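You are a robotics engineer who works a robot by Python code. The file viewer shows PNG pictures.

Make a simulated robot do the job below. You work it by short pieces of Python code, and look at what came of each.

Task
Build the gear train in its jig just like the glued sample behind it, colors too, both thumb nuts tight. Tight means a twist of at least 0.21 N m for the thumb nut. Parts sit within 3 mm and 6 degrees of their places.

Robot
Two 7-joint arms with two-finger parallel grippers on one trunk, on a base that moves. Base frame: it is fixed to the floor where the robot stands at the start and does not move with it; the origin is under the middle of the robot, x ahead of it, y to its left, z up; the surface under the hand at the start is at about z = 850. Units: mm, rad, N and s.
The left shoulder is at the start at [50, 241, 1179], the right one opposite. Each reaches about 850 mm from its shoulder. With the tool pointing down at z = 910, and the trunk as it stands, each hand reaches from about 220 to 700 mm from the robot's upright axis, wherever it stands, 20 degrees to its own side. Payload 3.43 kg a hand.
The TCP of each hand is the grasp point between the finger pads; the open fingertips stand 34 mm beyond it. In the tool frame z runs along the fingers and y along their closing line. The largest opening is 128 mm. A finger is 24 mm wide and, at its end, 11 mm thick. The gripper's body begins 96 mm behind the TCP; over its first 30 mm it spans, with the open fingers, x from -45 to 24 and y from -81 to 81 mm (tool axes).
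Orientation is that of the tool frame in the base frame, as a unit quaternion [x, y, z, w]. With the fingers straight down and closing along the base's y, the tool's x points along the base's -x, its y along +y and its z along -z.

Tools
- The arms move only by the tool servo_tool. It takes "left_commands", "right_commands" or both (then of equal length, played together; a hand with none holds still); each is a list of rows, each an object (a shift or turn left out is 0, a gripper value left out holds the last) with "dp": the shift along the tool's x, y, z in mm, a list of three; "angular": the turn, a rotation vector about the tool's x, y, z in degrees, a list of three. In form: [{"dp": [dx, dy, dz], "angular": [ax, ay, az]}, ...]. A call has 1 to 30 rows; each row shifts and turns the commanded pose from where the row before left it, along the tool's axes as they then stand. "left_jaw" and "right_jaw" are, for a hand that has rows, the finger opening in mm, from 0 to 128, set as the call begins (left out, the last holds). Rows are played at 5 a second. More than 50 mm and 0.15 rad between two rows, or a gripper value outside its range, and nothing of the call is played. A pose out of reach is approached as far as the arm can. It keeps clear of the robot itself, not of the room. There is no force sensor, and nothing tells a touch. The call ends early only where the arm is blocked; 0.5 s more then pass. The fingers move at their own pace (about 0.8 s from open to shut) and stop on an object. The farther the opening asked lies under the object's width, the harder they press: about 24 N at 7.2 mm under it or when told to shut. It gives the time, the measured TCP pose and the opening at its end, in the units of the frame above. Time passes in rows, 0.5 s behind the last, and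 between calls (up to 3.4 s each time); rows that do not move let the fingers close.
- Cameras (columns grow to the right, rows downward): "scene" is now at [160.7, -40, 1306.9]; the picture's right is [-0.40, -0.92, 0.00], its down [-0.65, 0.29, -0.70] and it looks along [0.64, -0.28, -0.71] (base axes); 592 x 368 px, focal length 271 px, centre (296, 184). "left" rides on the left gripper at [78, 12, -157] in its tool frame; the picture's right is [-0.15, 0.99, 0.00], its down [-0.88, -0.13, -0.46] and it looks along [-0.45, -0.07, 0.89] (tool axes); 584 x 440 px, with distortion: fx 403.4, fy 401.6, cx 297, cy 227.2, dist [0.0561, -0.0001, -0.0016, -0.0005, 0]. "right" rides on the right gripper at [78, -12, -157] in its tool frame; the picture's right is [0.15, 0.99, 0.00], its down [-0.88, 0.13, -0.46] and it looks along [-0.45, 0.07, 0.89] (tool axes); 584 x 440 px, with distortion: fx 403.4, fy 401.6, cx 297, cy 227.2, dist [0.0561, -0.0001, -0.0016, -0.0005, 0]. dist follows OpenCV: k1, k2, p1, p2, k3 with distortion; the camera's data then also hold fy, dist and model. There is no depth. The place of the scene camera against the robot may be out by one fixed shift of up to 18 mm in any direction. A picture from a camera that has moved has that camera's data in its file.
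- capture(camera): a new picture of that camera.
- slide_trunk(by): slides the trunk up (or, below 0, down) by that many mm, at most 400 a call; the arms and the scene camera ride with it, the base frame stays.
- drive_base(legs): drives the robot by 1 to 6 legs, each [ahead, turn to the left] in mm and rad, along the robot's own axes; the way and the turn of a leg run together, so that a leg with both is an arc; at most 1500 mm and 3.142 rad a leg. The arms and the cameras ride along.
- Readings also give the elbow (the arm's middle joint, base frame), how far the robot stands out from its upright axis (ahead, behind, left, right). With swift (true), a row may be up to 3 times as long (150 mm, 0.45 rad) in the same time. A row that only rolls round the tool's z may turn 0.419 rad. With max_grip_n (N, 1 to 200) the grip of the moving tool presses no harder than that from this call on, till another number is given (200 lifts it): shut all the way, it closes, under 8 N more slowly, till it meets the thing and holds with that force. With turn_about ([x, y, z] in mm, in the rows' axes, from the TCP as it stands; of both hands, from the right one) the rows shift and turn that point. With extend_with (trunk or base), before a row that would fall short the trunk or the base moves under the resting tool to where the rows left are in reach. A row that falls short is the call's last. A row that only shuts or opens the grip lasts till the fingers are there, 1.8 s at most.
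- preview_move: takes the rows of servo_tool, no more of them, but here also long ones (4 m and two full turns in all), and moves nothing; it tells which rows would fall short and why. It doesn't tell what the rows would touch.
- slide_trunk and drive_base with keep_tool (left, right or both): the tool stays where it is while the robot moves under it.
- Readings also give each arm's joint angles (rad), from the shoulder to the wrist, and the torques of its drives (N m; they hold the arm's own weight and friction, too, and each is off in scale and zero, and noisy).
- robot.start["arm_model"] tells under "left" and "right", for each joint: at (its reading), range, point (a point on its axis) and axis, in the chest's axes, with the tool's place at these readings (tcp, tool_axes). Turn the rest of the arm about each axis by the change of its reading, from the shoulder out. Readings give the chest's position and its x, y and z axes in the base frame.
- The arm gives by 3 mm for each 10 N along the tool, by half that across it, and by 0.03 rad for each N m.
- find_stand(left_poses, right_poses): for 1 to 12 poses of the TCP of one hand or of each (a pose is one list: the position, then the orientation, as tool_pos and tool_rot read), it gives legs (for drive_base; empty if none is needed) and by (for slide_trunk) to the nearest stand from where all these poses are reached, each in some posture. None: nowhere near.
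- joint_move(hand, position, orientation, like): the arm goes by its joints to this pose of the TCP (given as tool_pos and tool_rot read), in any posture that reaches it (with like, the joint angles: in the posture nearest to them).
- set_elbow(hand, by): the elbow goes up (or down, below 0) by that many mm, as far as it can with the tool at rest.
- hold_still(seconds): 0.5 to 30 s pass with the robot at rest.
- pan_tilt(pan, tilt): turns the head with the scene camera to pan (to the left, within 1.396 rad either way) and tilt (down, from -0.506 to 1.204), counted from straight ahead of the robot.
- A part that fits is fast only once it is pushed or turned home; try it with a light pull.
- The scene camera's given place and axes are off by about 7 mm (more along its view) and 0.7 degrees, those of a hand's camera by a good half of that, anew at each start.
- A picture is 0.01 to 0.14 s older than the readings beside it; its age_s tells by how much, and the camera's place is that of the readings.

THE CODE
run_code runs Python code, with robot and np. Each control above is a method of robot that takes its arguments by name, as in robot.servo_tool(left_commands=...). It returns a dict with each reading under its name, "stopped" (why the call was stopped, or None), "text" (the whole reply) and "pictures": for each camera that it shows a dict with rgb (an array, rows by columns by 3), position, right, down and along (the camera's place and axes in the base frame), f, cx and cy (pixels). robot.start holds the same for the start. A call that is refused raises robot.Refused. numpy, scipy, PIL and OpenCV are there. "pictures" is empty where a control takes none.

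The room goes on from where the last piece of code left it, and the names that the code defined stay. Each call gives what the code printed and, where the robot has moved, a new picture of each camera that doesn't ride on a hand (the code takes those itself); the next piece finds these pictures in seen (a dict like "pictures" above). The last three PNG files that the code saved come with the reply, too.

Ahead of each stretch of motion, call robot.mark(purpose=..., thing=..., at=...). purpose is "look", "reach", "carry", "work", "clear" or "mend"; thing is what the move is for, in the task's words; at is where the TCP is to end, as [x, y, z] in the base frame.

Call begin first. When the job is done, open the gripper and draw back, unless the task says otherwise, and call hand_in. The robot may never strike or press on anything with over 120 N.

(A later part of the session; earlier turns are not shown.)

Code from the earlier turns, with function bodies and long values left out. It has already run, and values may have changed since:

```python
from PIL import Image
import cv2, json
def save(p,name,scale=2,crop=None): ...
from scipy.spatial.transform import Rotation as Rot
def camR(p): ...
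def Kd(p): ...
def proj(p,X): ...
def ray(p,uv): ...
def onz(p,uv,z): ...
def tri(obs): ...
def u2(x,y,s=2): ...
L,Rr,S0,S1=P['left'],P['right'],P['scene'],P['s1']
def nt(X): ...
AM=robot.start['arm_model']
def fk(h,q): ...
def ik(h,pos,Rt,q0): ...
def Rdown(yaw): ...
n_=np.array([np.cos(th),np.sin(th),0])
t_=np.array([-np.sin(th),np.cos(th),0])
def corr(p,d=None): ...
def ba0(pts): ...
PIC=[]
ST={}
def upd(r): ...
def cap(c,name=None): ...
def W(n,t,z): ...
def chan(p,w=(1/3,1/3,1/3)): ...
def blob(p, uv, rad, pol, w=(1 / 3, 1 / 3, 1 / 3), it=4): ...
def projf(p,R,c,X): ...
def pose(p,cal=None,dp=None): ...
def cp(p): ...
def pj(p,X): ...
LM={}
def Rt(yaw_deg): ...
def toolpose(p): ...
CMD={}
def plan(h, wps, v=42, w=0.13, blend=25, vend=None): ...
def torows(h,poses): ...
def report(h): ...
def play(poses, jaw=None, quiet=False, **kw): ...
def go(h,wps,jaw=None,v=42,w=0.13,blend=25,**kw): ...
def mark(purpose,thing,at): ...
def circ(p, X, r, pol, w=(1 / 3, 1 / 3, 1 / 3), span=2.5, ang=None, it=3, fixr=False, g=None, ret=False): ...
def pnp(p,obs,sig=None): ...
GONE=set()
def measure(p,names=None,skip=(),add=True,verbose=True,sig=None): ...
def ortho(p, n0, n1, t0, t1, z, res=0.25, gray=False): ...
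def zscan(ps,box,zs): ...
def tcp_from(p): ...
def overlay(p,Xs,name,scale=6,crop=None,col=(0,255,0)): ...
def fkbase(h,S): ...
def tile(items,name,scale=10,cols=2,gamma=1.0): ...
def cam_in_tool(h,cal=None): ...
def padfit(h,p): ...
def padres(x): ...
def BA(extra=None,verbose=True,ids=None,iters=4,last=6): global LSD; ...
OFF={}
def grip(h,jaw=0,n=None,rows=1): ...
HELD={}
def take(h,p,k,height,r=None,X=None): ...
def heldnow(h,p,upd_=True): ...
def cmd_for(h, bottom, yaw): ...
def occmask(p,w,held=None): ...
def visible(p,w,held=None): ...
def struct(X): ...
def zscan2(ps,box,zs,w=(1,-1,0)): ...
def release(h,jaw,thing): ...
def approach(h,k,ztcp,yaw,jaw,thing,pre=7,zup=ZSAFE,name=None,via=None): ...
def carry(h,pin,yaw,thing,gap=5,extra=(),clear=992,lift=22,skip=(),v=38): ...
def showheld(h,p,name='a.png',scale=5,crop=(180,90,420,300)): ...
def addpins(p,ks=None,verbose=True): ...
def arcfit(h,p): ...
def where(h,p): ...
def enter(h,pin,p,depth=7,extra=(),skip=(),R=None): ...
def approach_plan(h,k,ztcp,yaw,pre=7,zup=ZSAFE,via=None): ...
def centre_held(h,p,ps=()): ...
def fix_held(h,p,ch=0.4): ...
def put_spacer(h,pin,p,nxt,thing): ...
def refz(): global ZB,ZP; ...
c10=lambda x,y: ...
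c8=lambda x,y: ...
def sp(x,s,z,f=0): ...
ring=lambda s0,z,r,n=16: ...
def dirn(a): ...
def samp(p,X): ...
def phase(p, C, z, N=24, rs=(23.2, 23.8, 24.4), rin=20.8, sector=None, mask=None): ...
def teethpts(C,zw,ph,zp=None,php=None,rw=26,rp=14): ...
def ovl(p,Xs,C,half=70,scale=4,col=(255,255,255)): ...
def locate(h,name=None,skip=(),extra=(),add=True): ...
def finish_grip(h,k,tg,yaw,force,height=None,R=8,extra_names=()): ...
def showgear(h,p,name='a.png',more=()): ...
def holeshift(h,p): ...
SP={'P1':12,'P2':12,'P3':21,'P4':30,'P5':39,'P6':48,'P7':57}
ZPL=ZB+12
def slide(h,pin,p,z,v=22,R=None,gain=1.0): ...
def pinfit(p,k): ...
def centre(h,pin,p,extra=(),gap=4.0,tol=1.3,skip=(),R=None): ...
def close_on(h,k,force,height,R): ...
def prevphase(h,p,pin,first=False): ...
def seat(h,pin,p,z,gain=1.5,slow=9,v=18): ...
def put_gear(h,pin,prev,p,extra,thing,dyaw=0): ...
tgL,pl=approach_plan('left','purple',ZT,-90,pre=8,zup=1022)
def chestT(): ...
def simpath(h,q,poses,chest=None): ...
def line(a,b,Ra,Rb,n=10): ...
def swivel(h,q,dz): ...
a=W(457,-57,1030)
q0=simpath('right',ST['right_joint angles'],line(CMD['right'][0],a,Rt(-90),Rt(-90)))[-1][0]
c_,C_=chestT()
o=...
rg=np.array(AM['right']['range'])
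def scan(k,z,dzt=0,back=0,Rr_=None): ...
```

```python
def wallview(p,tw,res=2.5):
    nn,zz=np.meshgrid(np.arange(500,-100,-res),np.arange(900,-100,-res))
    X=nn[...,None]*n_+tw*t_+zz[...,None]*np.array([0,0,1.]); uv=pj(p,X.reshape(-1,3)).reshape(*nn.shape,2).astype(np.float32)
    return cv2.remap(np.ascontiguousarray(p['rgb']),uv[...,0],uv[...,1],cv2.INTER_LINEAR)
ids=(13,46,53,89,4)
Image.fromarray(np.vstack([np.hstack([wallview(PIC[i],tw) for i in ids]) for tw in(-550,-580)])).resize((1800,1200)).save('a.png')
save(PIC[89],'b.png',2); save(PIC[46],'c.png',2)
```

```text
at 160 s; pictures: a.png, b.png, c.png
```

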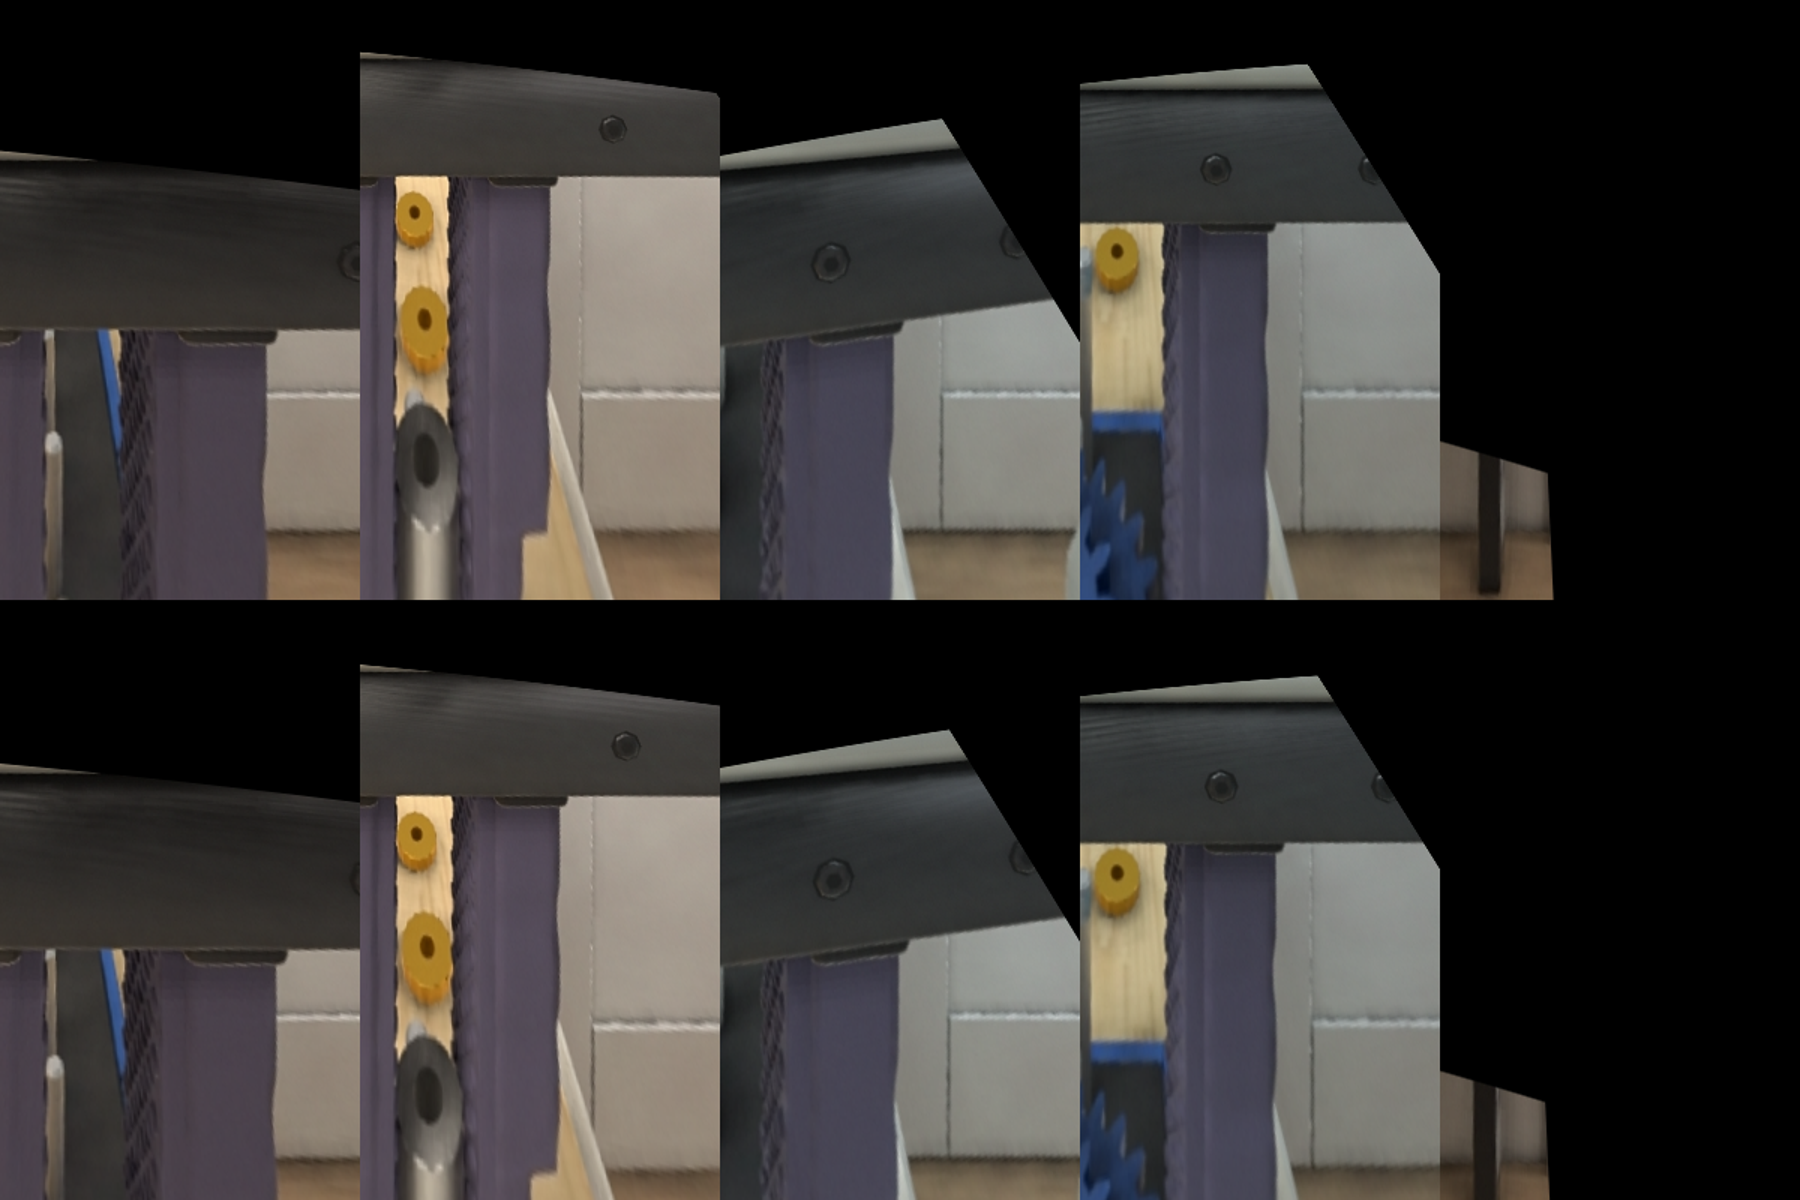

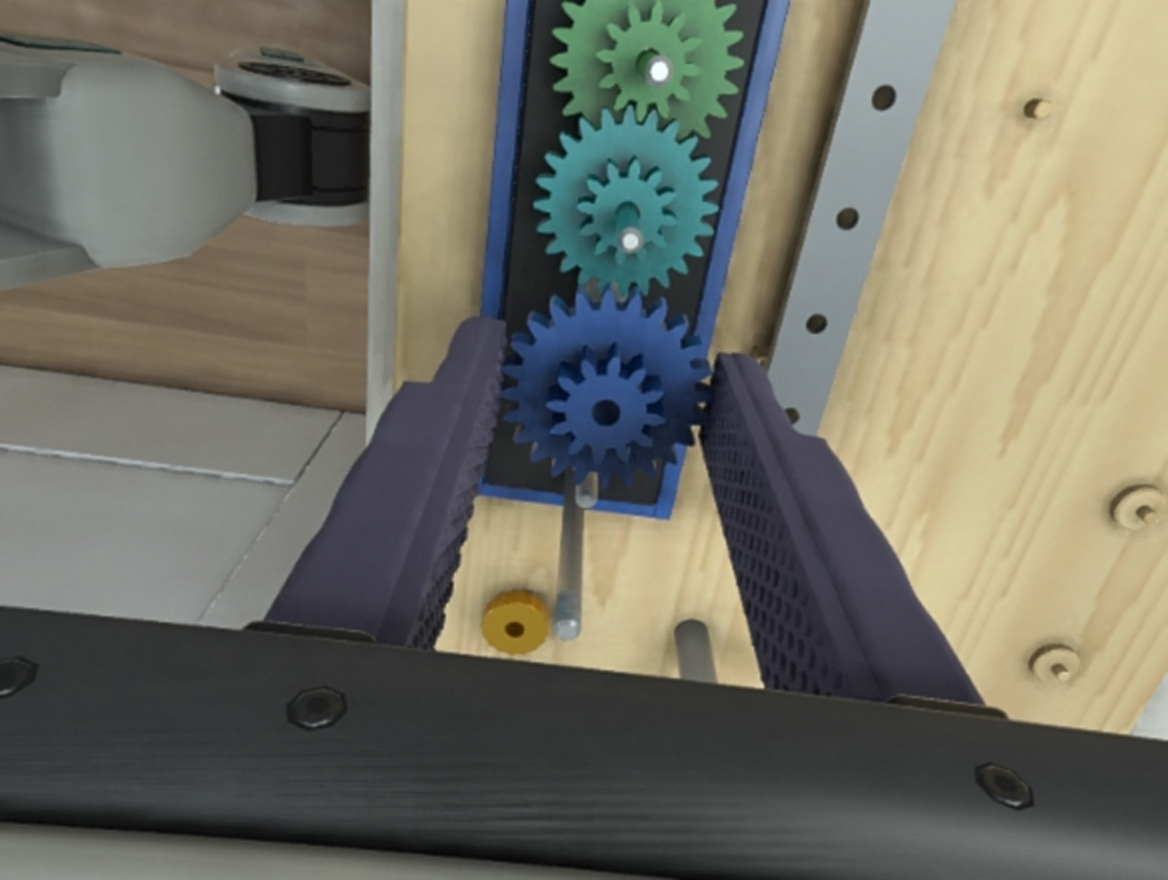

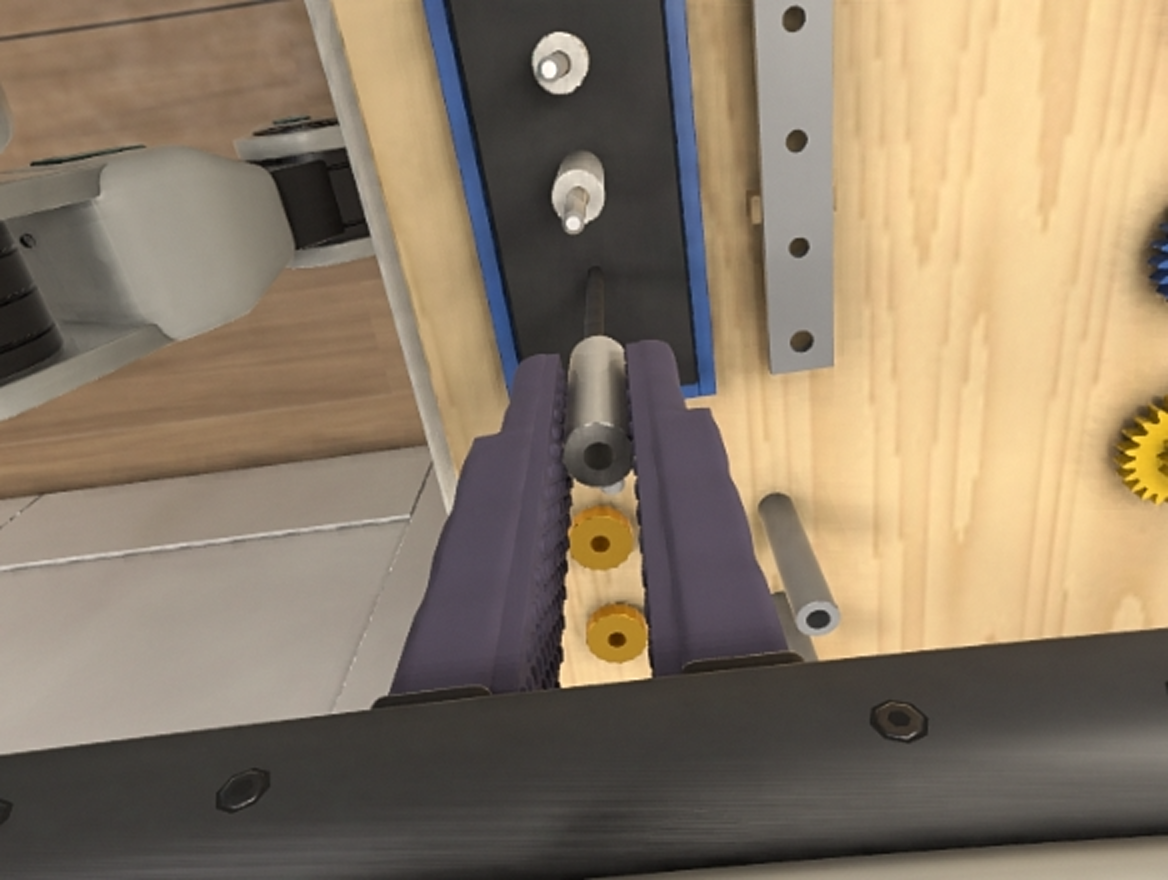

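```python
release('right',66,'blue gear on pin 6')
OFF['right']=(W(-0.5,1.0,0.3),OFF['right'][1])
tgR=np.r_[LM['pil1'][:2],LM['pil1'][2]-30+34]; c=tgR-OFF['right'][0]+[0,0,8]; c0,R0=CMD['right']
w1=c0.copy(); w1[2]=1034; w2=c+0.1*(c0-c); w2[2]=1034
pr=plan('right',[(w1,R0),(w2,Rt(-90)),(c+[0,0,35],Rt(-90)),(c,Rt(-90))],v=40,blend=18)
o=simpath('right',ST['right_joint angles'],pr); print('min margin',min(555+nt(e)[1]-62 for q_,e in o))
mark('reach','pillar for the right stud',tgR)
play({'right':pr[:3]},{'right':66},quiet=True) if False else None
play({'right':pr},{'right':58})
pR=locate('right'); print(nt(tgR)); save(pR,'right.png',2)
```

```text
right t 161.0 tcp [457.7  -57.27 959.3 ] -cmd [-0.25 -1.38 -1.09] rot err mrad [-1.62  1.17 -1.63] w 65.7 elbow [ 429.65 -352.48 1233.9 ] q [1.777, 0.529, -1.735, 2.091, -1.442, 1.435, -0.044] tq [10.67, 0.16, 6.28, -1.02, -0.05, -0.09, 0.02] chest z 1179.7 out [646.0, 280.0, 367.0, 441.0]
min margin 36.05170837590174
right t 163.4 tcp [ 521.77 -214.99  964.  ] -cmd [-0.22 -0.37  1.44] rot err mrad [0.73 4.41 5.96] w 57.6 elbow [ 343.01 -456.02 1215.1 ] q [1.765, 0.963, -1.737, 1.981, -1.468, 1.524, -0.574] tq [10.74, -0.32, 6.32, -0.83, -0.09, -0.06, 0.0] chest z 1179.1 out [646.0, 280.0, 367.0, 549.0]
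pic 94 d [-1.13 -0.76  0.19] [-0.74  0.74  0.09] nut1(r4.27 -0.0,0.1) pil1(r4.29 0.1,-0.0) pil2(r4.27 -0.1,-0.0)
  true tcp [ 521.73 -215.04  964.15] true-cmd [-0.26 -0.42  1.59] [-0.77  4.63  4.26] n obs 3
[ 521.5  -213.62  954.86]
at 163 s; pictures: scene, right.png
```

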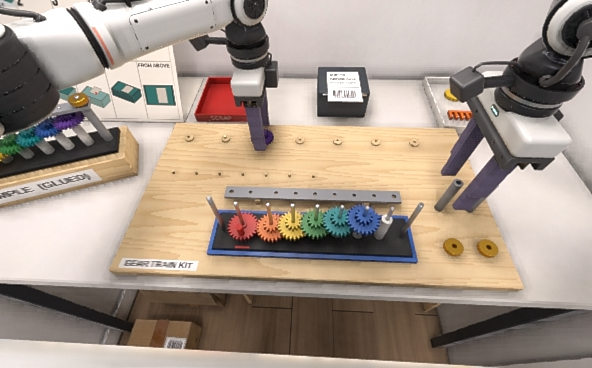

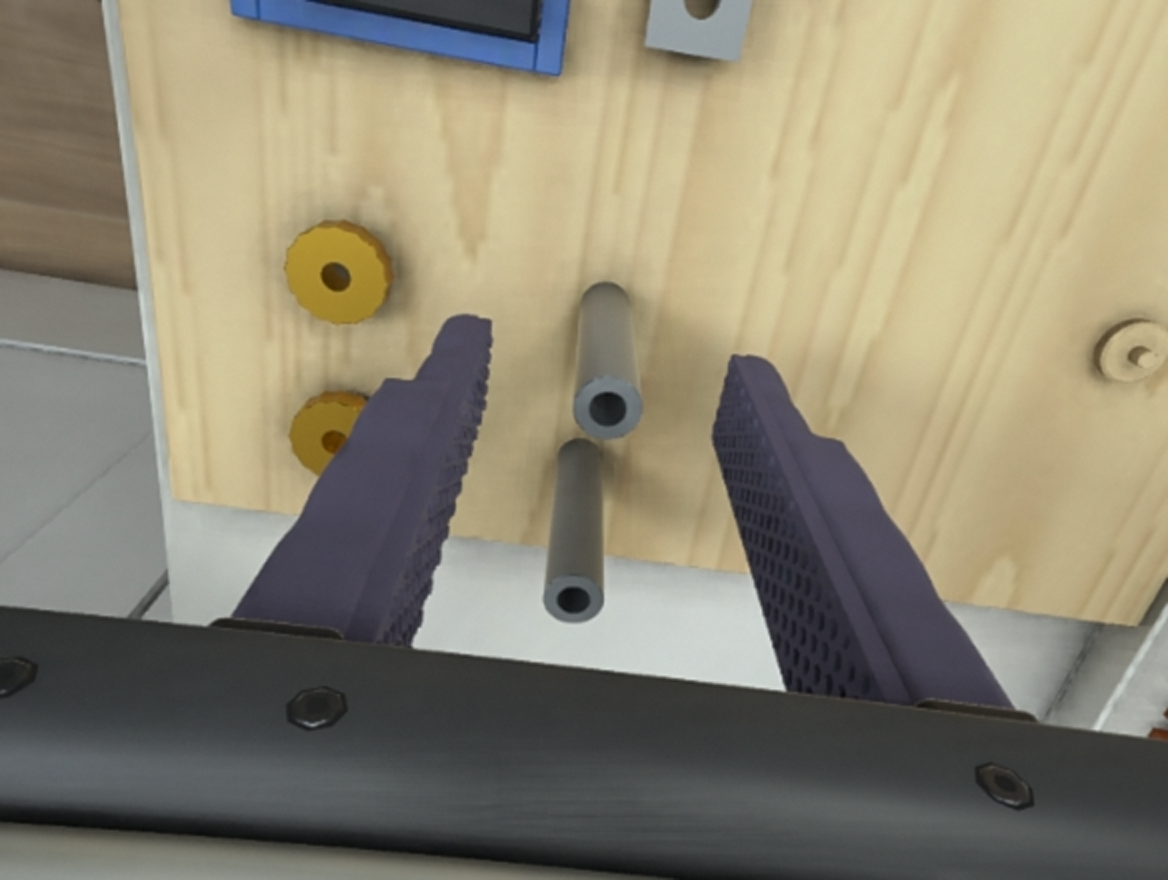

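```python
import inspect
pL=locate('left'); pR=locate('right')
save(pL,'a.png',2); save(pR,'b.png',2)
print(nt(tgL),nt(tgR),SP,GONE)
print({k:np.round(nt(v),1).tolist() for k,v in LM.items()})
```

```text
pic 95 d [-0.14  0.78  0.58] [ 0.04  0.48 -0.37] H2(r3.54 -0.1,-0.0) H3(r3.59 0.0,0.0) purple(r3.29 0.0,-0.0)
  true tcp [686.78 132.25 916.03] true-cmd [-0.28 -2.51 -0.75] [-0.6  -0.07  3.67] n obs 3
pic 96 d [-1.12 -0.76  0.2 ] [-0.68  0.76  0.15] nut1(r4.26 -0.0,0.1) pil1(r4.29 0.1,-0.0) pil2(r4.27 -0.1,-0.0)
  true tcp [ 521.74 -215.03  964.16] true-cmd [-0.26 -0.42  1.59] [-0.71  4.64  4.33] n obs 3
[686.26 133.06 909.08] [ 521.5  -213.62  954.86] {'P1': 12, 'P2': 12, 'P3': 21, 'P4': 30, 'P5': 39, 'P6': 48, 'P7': 57} {'green', 'b', 'f', 'd', 'blue', 'a', 'teal', 'e', 'orange', 'yellow', 'c', 'g', 'red'}
{'H0': [531.2, 170.9, 891.2], 'H1': [531.2, 135.0, 891.2], 'H2': [531.3, 87.0, 891.2], 'H3': [531.3, 51.1, 891.2], 'H4': [531.3, 15.1, 891.2], 'H5': [531.3, -20.8, 891.2], 'H6': [531.4, -56.8, 891.2], 'H7': [531.4, -92.7, 891.2], 'H8': [531.4, -128.7, 891.2], 'P1': [456.5, 134.7, 969.8], 'P2': [456.6, 86.8, 969.8], 'P3': [456.6, 50.8, 969.8], 'P4': [456.7, 14.9, 969.8], 'P5': [456.7, -21.1, 969.8], 'P6': [456.8, -57.1, 969.8], 'P7': [456.8, -93.0, 969.8], 'SL': [456.5, 170.7, 983.5], 'SR': [456.9, -129.0, 983.5], 'a': [561.7, 165.9, 883.0], 'b': [586.2, 162.0, 883.0], 'blue': [686.3, -118.8, 894.1], 'c': [586.2, 209.9, 901.1], 'd': [586.1, 258.0, 919.1], 'e': [512.5, 271.9, 892.1], 'f': [586.3, 18.1, 910.1], 'g': [586.3, 114.0, 928.0], 'green': [686.7, 301.3, 894.1], 'nut1': [441.4, -213.6, 884.3], 'nut2': [441.5, -268.6, 884.4], 'orange': [686.1, 217.1, 894.1], 'pil1': [521.5, -213.6, 950.9], 'pil2': [521.4, -268.7, 950.9], 'purple': [686.3, 133.1, 894.1], 'red':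 [686.3, -34.7, 889.1], 'teal': [686.4, 49.6, 894.1], 'yellow': [686.5, -202.4, 894.1]}
at 163 s; pictures: a.png, b.png
```

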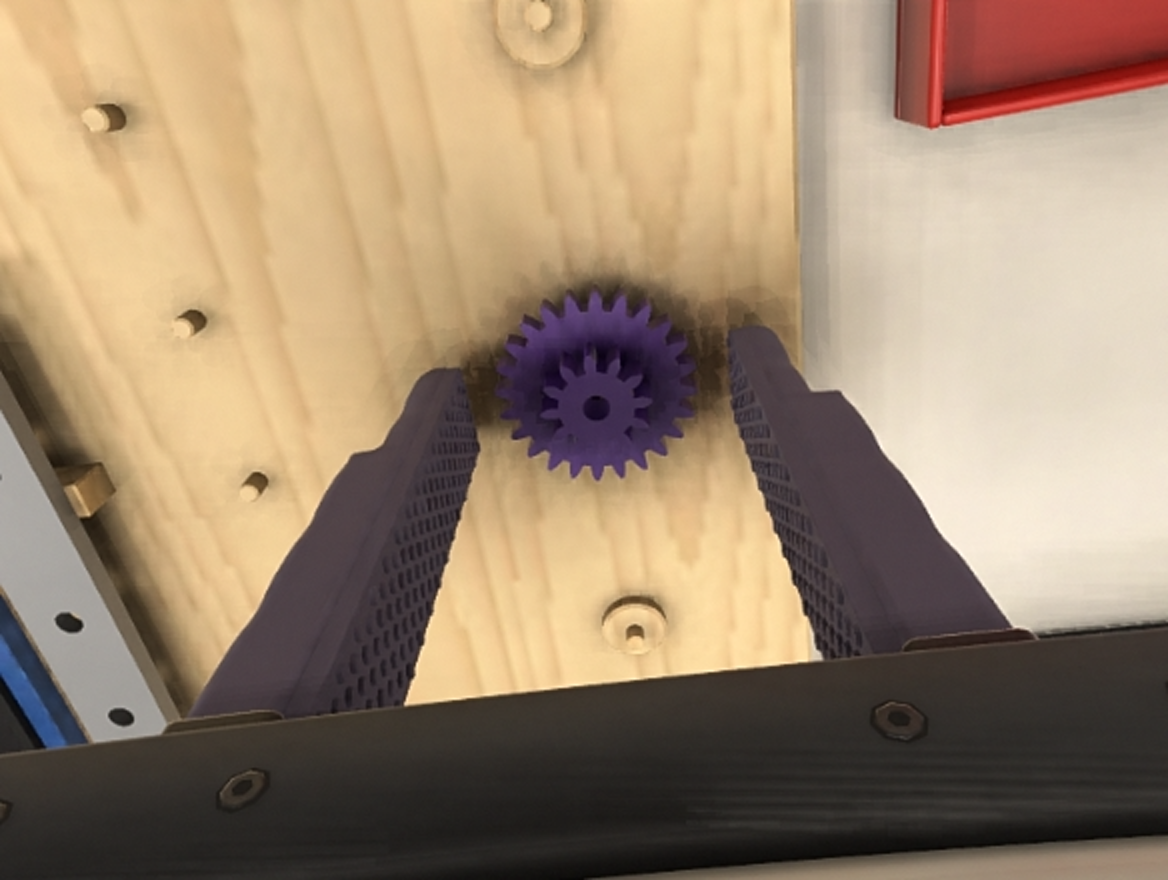

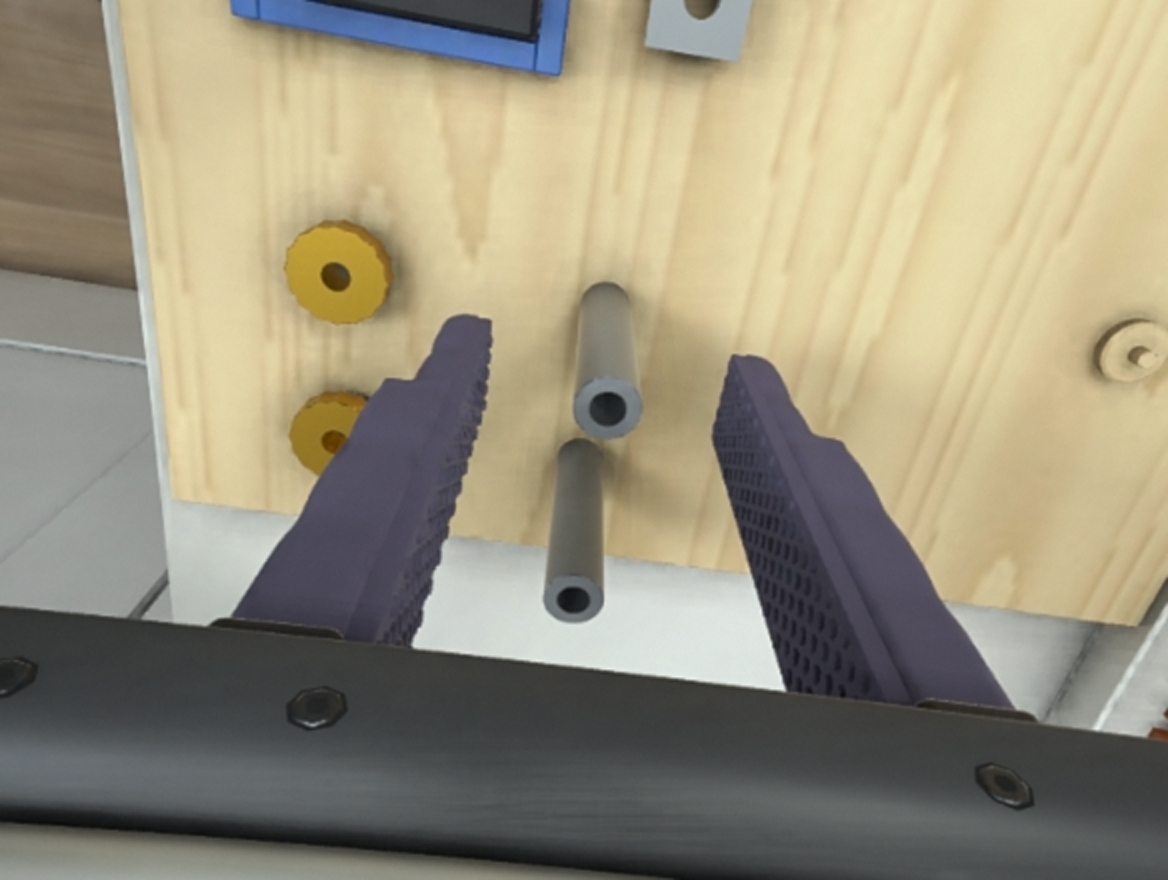

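```python
mark('reach','pillar',tgR)
c=tgR-OFF['right'][0]; go('right',[(c,Rt(-90))],jaw=34,v=12)
pR=close_on('right','pil1',15,80,8)
showheld('right',pR,'a.png',4,(180,90,420,330))
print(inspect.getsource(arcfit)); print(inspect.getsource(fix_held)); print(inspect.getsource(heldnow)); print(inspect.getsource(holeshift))
```

```text
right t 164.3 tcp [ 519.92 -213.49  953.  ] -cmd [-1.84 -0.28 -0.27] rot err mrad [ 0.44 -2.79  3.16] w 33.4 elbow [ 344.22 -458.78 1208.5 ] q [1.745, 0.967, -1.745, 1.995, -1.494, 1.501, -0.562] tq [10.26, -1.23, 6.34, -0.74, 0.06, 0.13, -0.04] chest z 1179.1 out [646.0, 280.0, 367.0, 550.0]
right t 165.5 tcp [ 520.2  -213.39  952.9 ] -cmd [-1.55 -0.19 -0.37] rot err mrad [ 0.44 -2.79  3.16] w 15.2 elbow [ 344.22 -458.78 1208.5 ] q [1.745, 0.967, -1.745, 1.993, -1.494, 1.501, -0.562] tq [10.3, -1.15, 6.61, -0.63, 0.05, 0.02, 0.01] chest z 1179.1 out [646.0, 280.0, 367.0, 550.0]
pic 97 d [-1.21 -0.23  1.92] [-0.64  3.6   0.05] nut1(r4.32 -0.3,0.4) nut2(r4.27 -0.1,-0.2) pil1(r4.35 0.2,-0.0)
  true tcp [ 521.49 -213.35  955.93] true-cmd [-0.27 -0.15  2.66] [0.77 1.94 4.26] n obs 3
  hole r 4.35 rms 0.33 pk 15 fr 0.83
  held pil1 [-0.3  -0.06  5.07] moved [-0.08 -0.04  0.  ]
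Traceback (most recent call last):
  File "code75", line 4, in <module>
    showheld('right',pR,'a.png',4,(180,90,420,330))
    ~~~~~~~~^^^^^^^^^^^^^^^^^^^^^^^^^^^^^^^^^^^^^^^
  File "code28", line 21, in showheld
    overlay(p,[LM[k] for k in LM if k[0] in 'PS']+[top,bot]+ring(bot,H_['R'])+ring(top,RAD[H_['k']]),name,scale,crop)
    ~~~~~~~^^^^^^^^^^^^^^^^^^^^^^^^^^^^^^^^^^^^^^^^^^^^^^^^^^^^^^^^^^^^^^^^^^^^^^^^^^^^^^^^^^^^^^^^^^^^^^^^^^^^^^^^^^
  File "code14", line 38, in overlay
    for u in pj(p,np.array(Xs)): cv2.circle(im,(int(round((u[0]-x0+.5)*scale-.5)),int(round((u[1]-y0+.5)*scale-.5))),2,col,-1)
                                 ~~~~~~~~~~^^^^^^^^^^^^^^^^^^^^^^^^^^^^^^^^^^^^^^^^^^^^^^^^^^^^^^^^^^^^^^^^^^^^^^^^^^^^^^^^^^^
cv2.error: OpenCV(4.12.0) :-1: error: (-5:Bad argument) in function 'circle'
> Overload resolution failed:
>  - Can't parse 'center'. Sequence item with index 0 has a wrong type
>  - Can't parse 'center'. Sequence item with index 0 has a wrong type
at 166 s; pictures: scene
```

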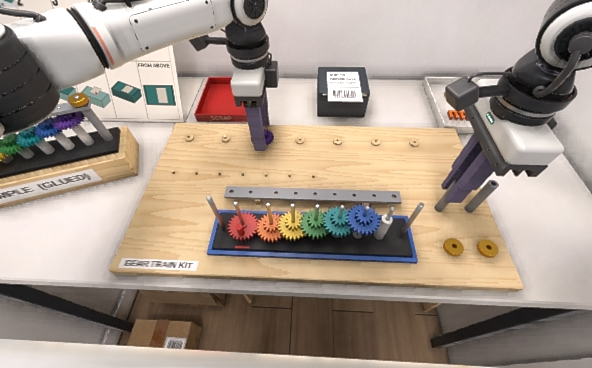

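```python
def overlay(p,Xs,name,scale=6,crop=None,col=(0,255,0)):
    x0,y0,x1,y1=crop or (0,0,584,440)
    im=cv2.resize(np.ascontiguousarray(p['rgb'][y0:y1,x0:x1]),None,fx=scale,fy=scale,interpolation=cv2.INTER_CUBIC)
    for u in pj(p,np.array(Xs)):
        if np.all(np.isfinite(u)) and np.abs(u).max()<3000: cv2.circle(im,(int(round((u[0]-x0+.5)*scale-.5)),int(round((u[1]-y0+.5)*scale-.5))),2,col,-1)
    Image.fromarray(im).save(name)
showheld('right',pR,'a.png',5,(220,100,390,270))
print(HELD['right']['ax'])
```

```text
[-0.  0.  1.]
at 166 s; pictures: a.png
```

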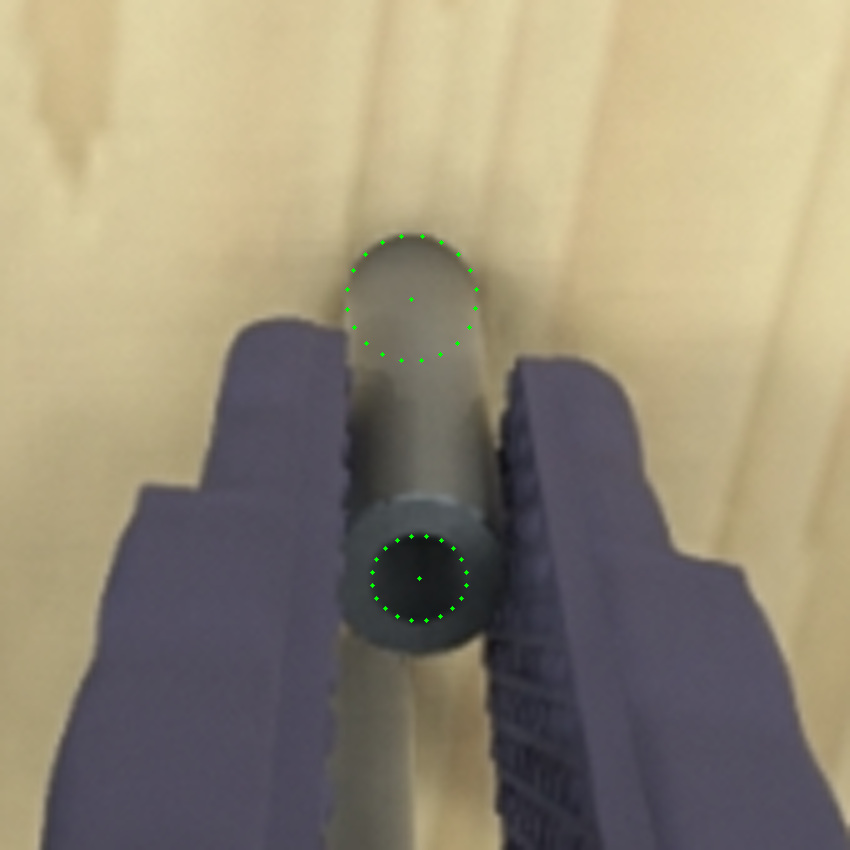

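```python
s_=arcfit('right',pR)
pR,bot=carry('right','SR',-90,'pillar',gap=6,extra=('P7','P6','P5'),clear=1000,lift=34)
s0=arcfit('right',pR)
showheld('right',pR,'a.png',4,(190,30,420,270))
```

```text
arc shift [ 0.15 -0.16  0.  ] rms 0.07 pk 45 fr 1.00
   arc shift [ 0.28 -0.03  0.  ] rms 0.20 pk 23 fr 0.88
right t 167.5 tcp [ 457.2  -127.25 1072.8 ] -cmd [0.13 1.2  0.86] rot err mrad [-1.18 -1.62  3.16] w 15.2 elbow [ 372.35 -414.31 1279.7 ] q [1.998, 0.766, -1.593, 2.1, -1.168, 1.649, -0.232] tq [9.92, -0.51, 5.69, -2.27, -0.12, -0.1, -0.04] chest z 1179.6 out [646.0, 280.0, 367.0, 501.0]
pic 98 d [-0.55  0.65  0.48] [0.41 0.25 0.39] H6(r3.47 -0.0,-0.1) H7(r3.49 -0.0,0.0) H8(r4.32 -0.0,0.1)
   pins [('P6', [0.0, -0.1])]
  true tcp [ 456.77 -128.14 1072.55] true-cmd [-0.3   0.31  0.61] [-0.03 -0.35  2.79] n obs 4
  held shift in tool [0.03 0.01 0.  ] r 4.34 rms 0.14 pk 21 fr 0.98
  bottom-pin [-0.    0.46  3.95]
   arc shift [0.77 0.59 0.  ] rms 0.71 pk 21 fr 0.50
   arc shift [ 0.31 -0.02 -0.  ] rms 0.11 pk 75 fr 1.00
at 168 s; pictures: scene, a.png
```

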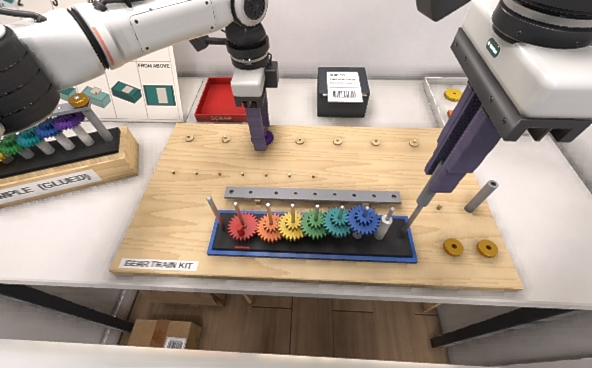

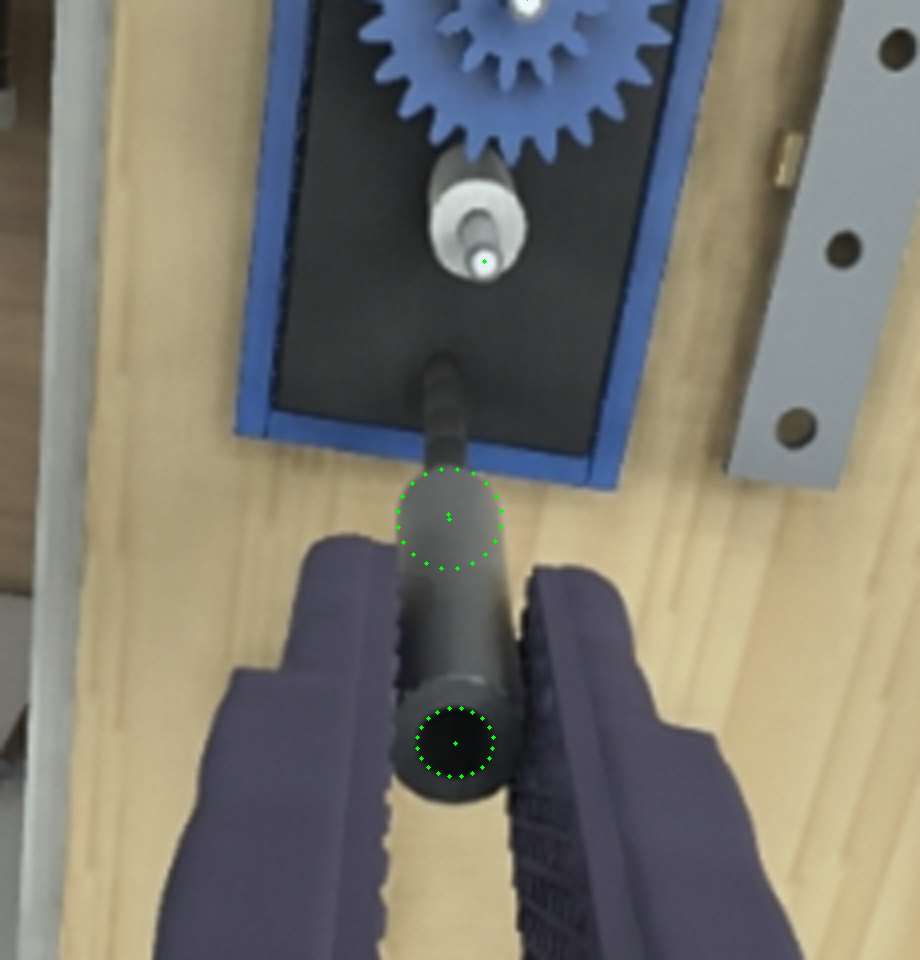

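```python
HELD['right']['top'][0]+=0.2
mark('carry','pillar',np.r_[LM['SR'][:2],ZPL+85])
q=enter('right','SR',pR,depth=8,extra=('P7','P6'))
s=arcfit('right',q); holeshift('right',q); showheld('right',q,'a.png',4,(190,30,420,270))
```

```text
right t 168.8 tcp [ 457.85 -128.61 1059.1 ] -cmd [ 0.78  0.5  -0.89] rot err mrad [ 0.44 -2.79  5.96] w 15.2 elbow [ 371.58 -416.77 1267.3 ] q [1.974, 0.777, -1.607, 2.119, -1.199, 1.63, -0.23] tq [10.0, -0.63, 5.62, -2.27, -0.05, -0.04, 0.02] chest z 1179.6 out [646.0, 280.0, 367.0, 504.0]
pic 99 d [-0.79 -1.84 -0.02] [-1.42  0.54  0.15] H6(r3.54 -0.1,-0.0) H7(r3.51 0.0,0.0) H8(r4.31 0.0,0.0)
   pins [('P6', [-0.2, 0.1]), ('P7', [0.1, -0.1])]
  true tcp [ 456.91 -129.47 1060.66] true-cmd [-0.16 -0.37  0.67] [ 0.03 -0.3   2.31] n obs 5
  bottom-pin [ 0.14 -0.67 -7.94]
   arc shift [ 0.06 -0.12 -0.  ] rms 0.77 pk 19 fr 0.79
   arc shift [ 0.1  -0.03 -0.  ] rms 0.11 pk 78 fr 1.00
  hole shift [-0.19 -0.   -0.  ] r 4.34 fr 1.00
at 169 s; pictures: scene, a.png
```

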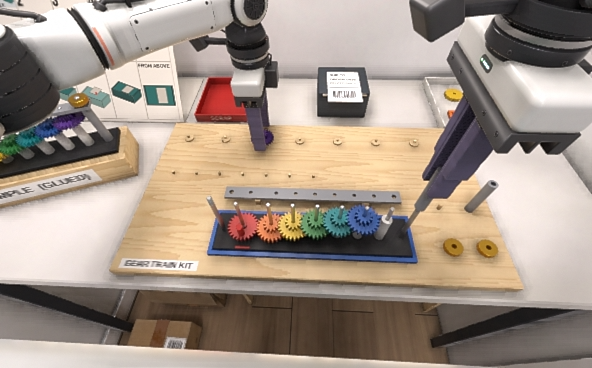

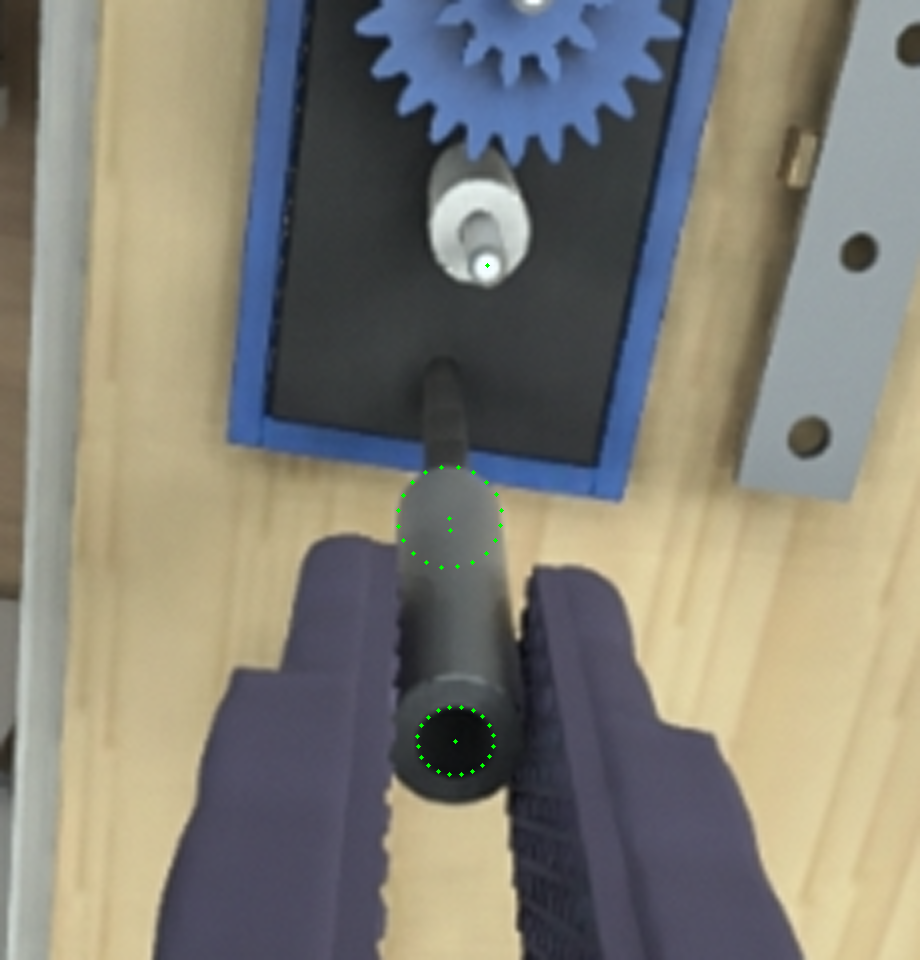

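```python
q=slide('right','SR',q,ZPL+0.8,v=22,gain=0.7)
s=arcfit('right',q); holeshift('right',q); showheld('right',q,'a.png',4,(190,30,420,290))
```

```text
right t 170.4 tcp [ 455.95 -129.23  967.4 ] -cmd [-1.02 -0.59 -0.86] rot err mrad [ 0.44 -2.79  3.16] w 15.2 elbow [ 385.35 -415.14 1232.3 ] q [1.813, 0.782, -1.751, 2.194, -1.436, 1.466, -0.187] tq [9.42, -1.4, 5.88, -0.51, 0.09, -0.95, 0.02] chest z 1180.0 out [646.0, 280.0, 367.0, 509.0]
pic 100 d [-1.02 -1.08  1.06] [-0.37 -0.01 -0.14] H6(r3.57 0.0,-0.1) H7(r3.56 -0.0,0.0) H8(r4.35 -0.0,0.1)
  true tcp [ 456.98 -129.12  967.78] true-cmd [ 0.   -0.48 -0.48] [-1.49 -2.39  2.41] n obs 3
  bottom-target [ 0.38 -0.45 -1.14]
   arc shift [-0.18 -0.26 -0.  ] rms 0.73 pk 4 fr 0.54
   arc shift [0.11 0.07 0.  ] rms 0.59 pk 21 fr 0.42
  hole shift [0.14 0.43 0.  ] r 3.59 fr 0.33
at 170 s; pictures: scene, a.png
```

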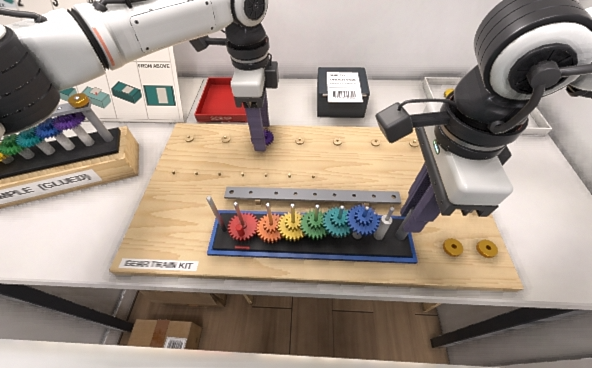

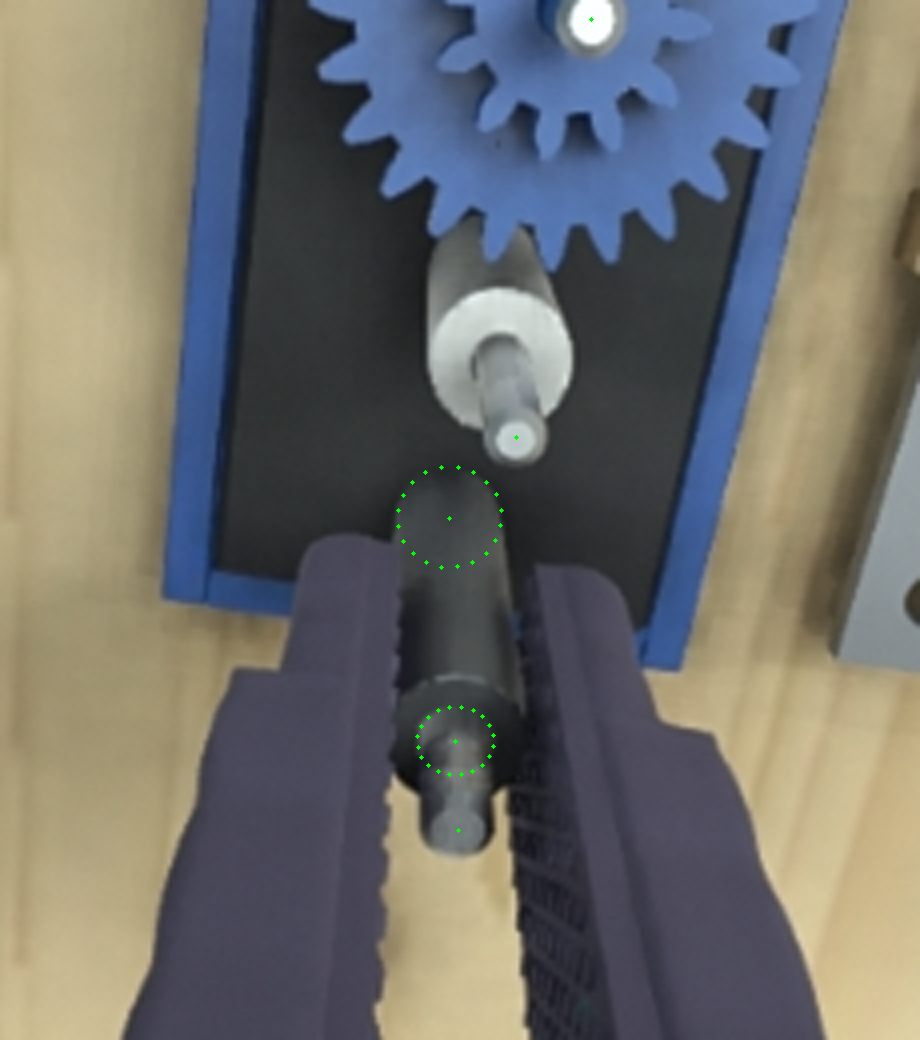

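```python
release('right',46,'pillar')
GONE.add('pil1')
c0,R0=CMD['right']; wait=W(620,-230,1060)
mark('clear','pillar',wait)
pl=plan('right',[(c0+[0,0,72],R0),(wait,Rt(-90))],v=42,blend=20)
sp=simpath('right',ST['right_joint angles'],pl); print([np.round(nt(e)).tolist() for q_,e in sp][::2])
print([np.round(nt(a)).tolist() for a,b in pl])
play({'right':pl})
mark('reach','purple gear',tgL)
pL=finish_grip('left','purple',tgL,-90,15,height=16,R=26)
phL=showgear('left',pL)
```

```text
right t 171.1 tcp [ 455.71 -126.89  966.9 ] -cmd [-1.26  1.75 -1.36] rot err mrad [ 0.44 -2.79  3.16] w 46.2 elbow [ 382.62 -415.82 1229.4 ] q [1.812, 0.78, -1.751, 2.194, -1.438, 1.464, -0.185] tq [10.67, -0.72, 5.89, -1.07, 0.04, 0.12, -0.03] chest z 1180.0 out [646.0, 280.0, 367.0, 508.0]
[[380.0, -419.0, 1242.0], [370.0, -423.0, 1261.0], [370.0, -425.0, 1255.0], [381.0, -414.0, 1254.0]]
[[457.0, -129.0, 989.0], [458.0, -129.0, 1028.0], [482.0, -144.0, 1043.0], [517.0, -166.0, 1047.0], [551.0, -187.0, 1052.0], [586.0, -209.0, 1056.0], [610.0, -224.0, 1059.0], [620.0, -230.0, 1060.0]]
right t 173.2 tcp [ 618.44 -228.69 1060.8 ] -cmd [-1.56  1.31  0.8 ] rot err mrad [-1.18 -1.62  3.16] w 46.2 elbow [ 386.65 -409.77 1250.6 ] q [1.89, 0.752, -1.669, 1.475, -1.351, 1.712, -0.85] tq [13.43, -0.87, 6.24, -1.23, -0.15, -0.07, 0.08] chest z 1177.1 out [646.0, 280.0, 367.0, 504.0]
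left t 174.1 tcp [686.52 132.95 908.3 ] -cmd [-0.03 -2.61 -1.52] rot err mrad [-1.18 -1.62  3.16] w 65.9 elbow [ 460.58  335.45 1163.2 ] q [1.52, 0.271, -1.593, 1.054, 1.545, -1.515, -0.78] tq [13.39, 1.52, 6.82, 0.56, -0.15, 0.05, 0.03] chest z 1177.1 out [645.0, 280.0, 368.0, 504.0]
left t 175.3 tcp [688.62 134.58 908.  ] -cmd [ 2.07 -0.98 -1.82] rot err mrad [-1.18 -1.62  3.16] w 50.6 elbow [ 461.72  331.29 1159.8 ] q [1.52, 0.269, -1.593, 1.051, 1.545, -1.515, -0.782] tq [13.36, 0.51, 6.87, 0.33, 0.04, -0.12, -0.05] chest z 1177.1 out [645.0, 280.0, 368.0, 504.0]
pic 101 d [-0.3   0.35 -0.73] [ 0.18 -0.49 -0.17] H2(r3.56 0.0,-0.0) purple(r3.32 -0.0,0.0)
  true tcp [686.11 133.06 908.93] true-cmd [-0.43 -2.5  -0.89] [ 0.54 -1.79  3.17] n obs 2
  hole r 3.32 rms 0.09 pk 24 fr 1.00
  held purple [-0.01  0.13 14.84] moved [0.01 0.   0.  ]
  held wheel phase 7.7 q 0.59
at 175 s; pictures: scene, a.png
```

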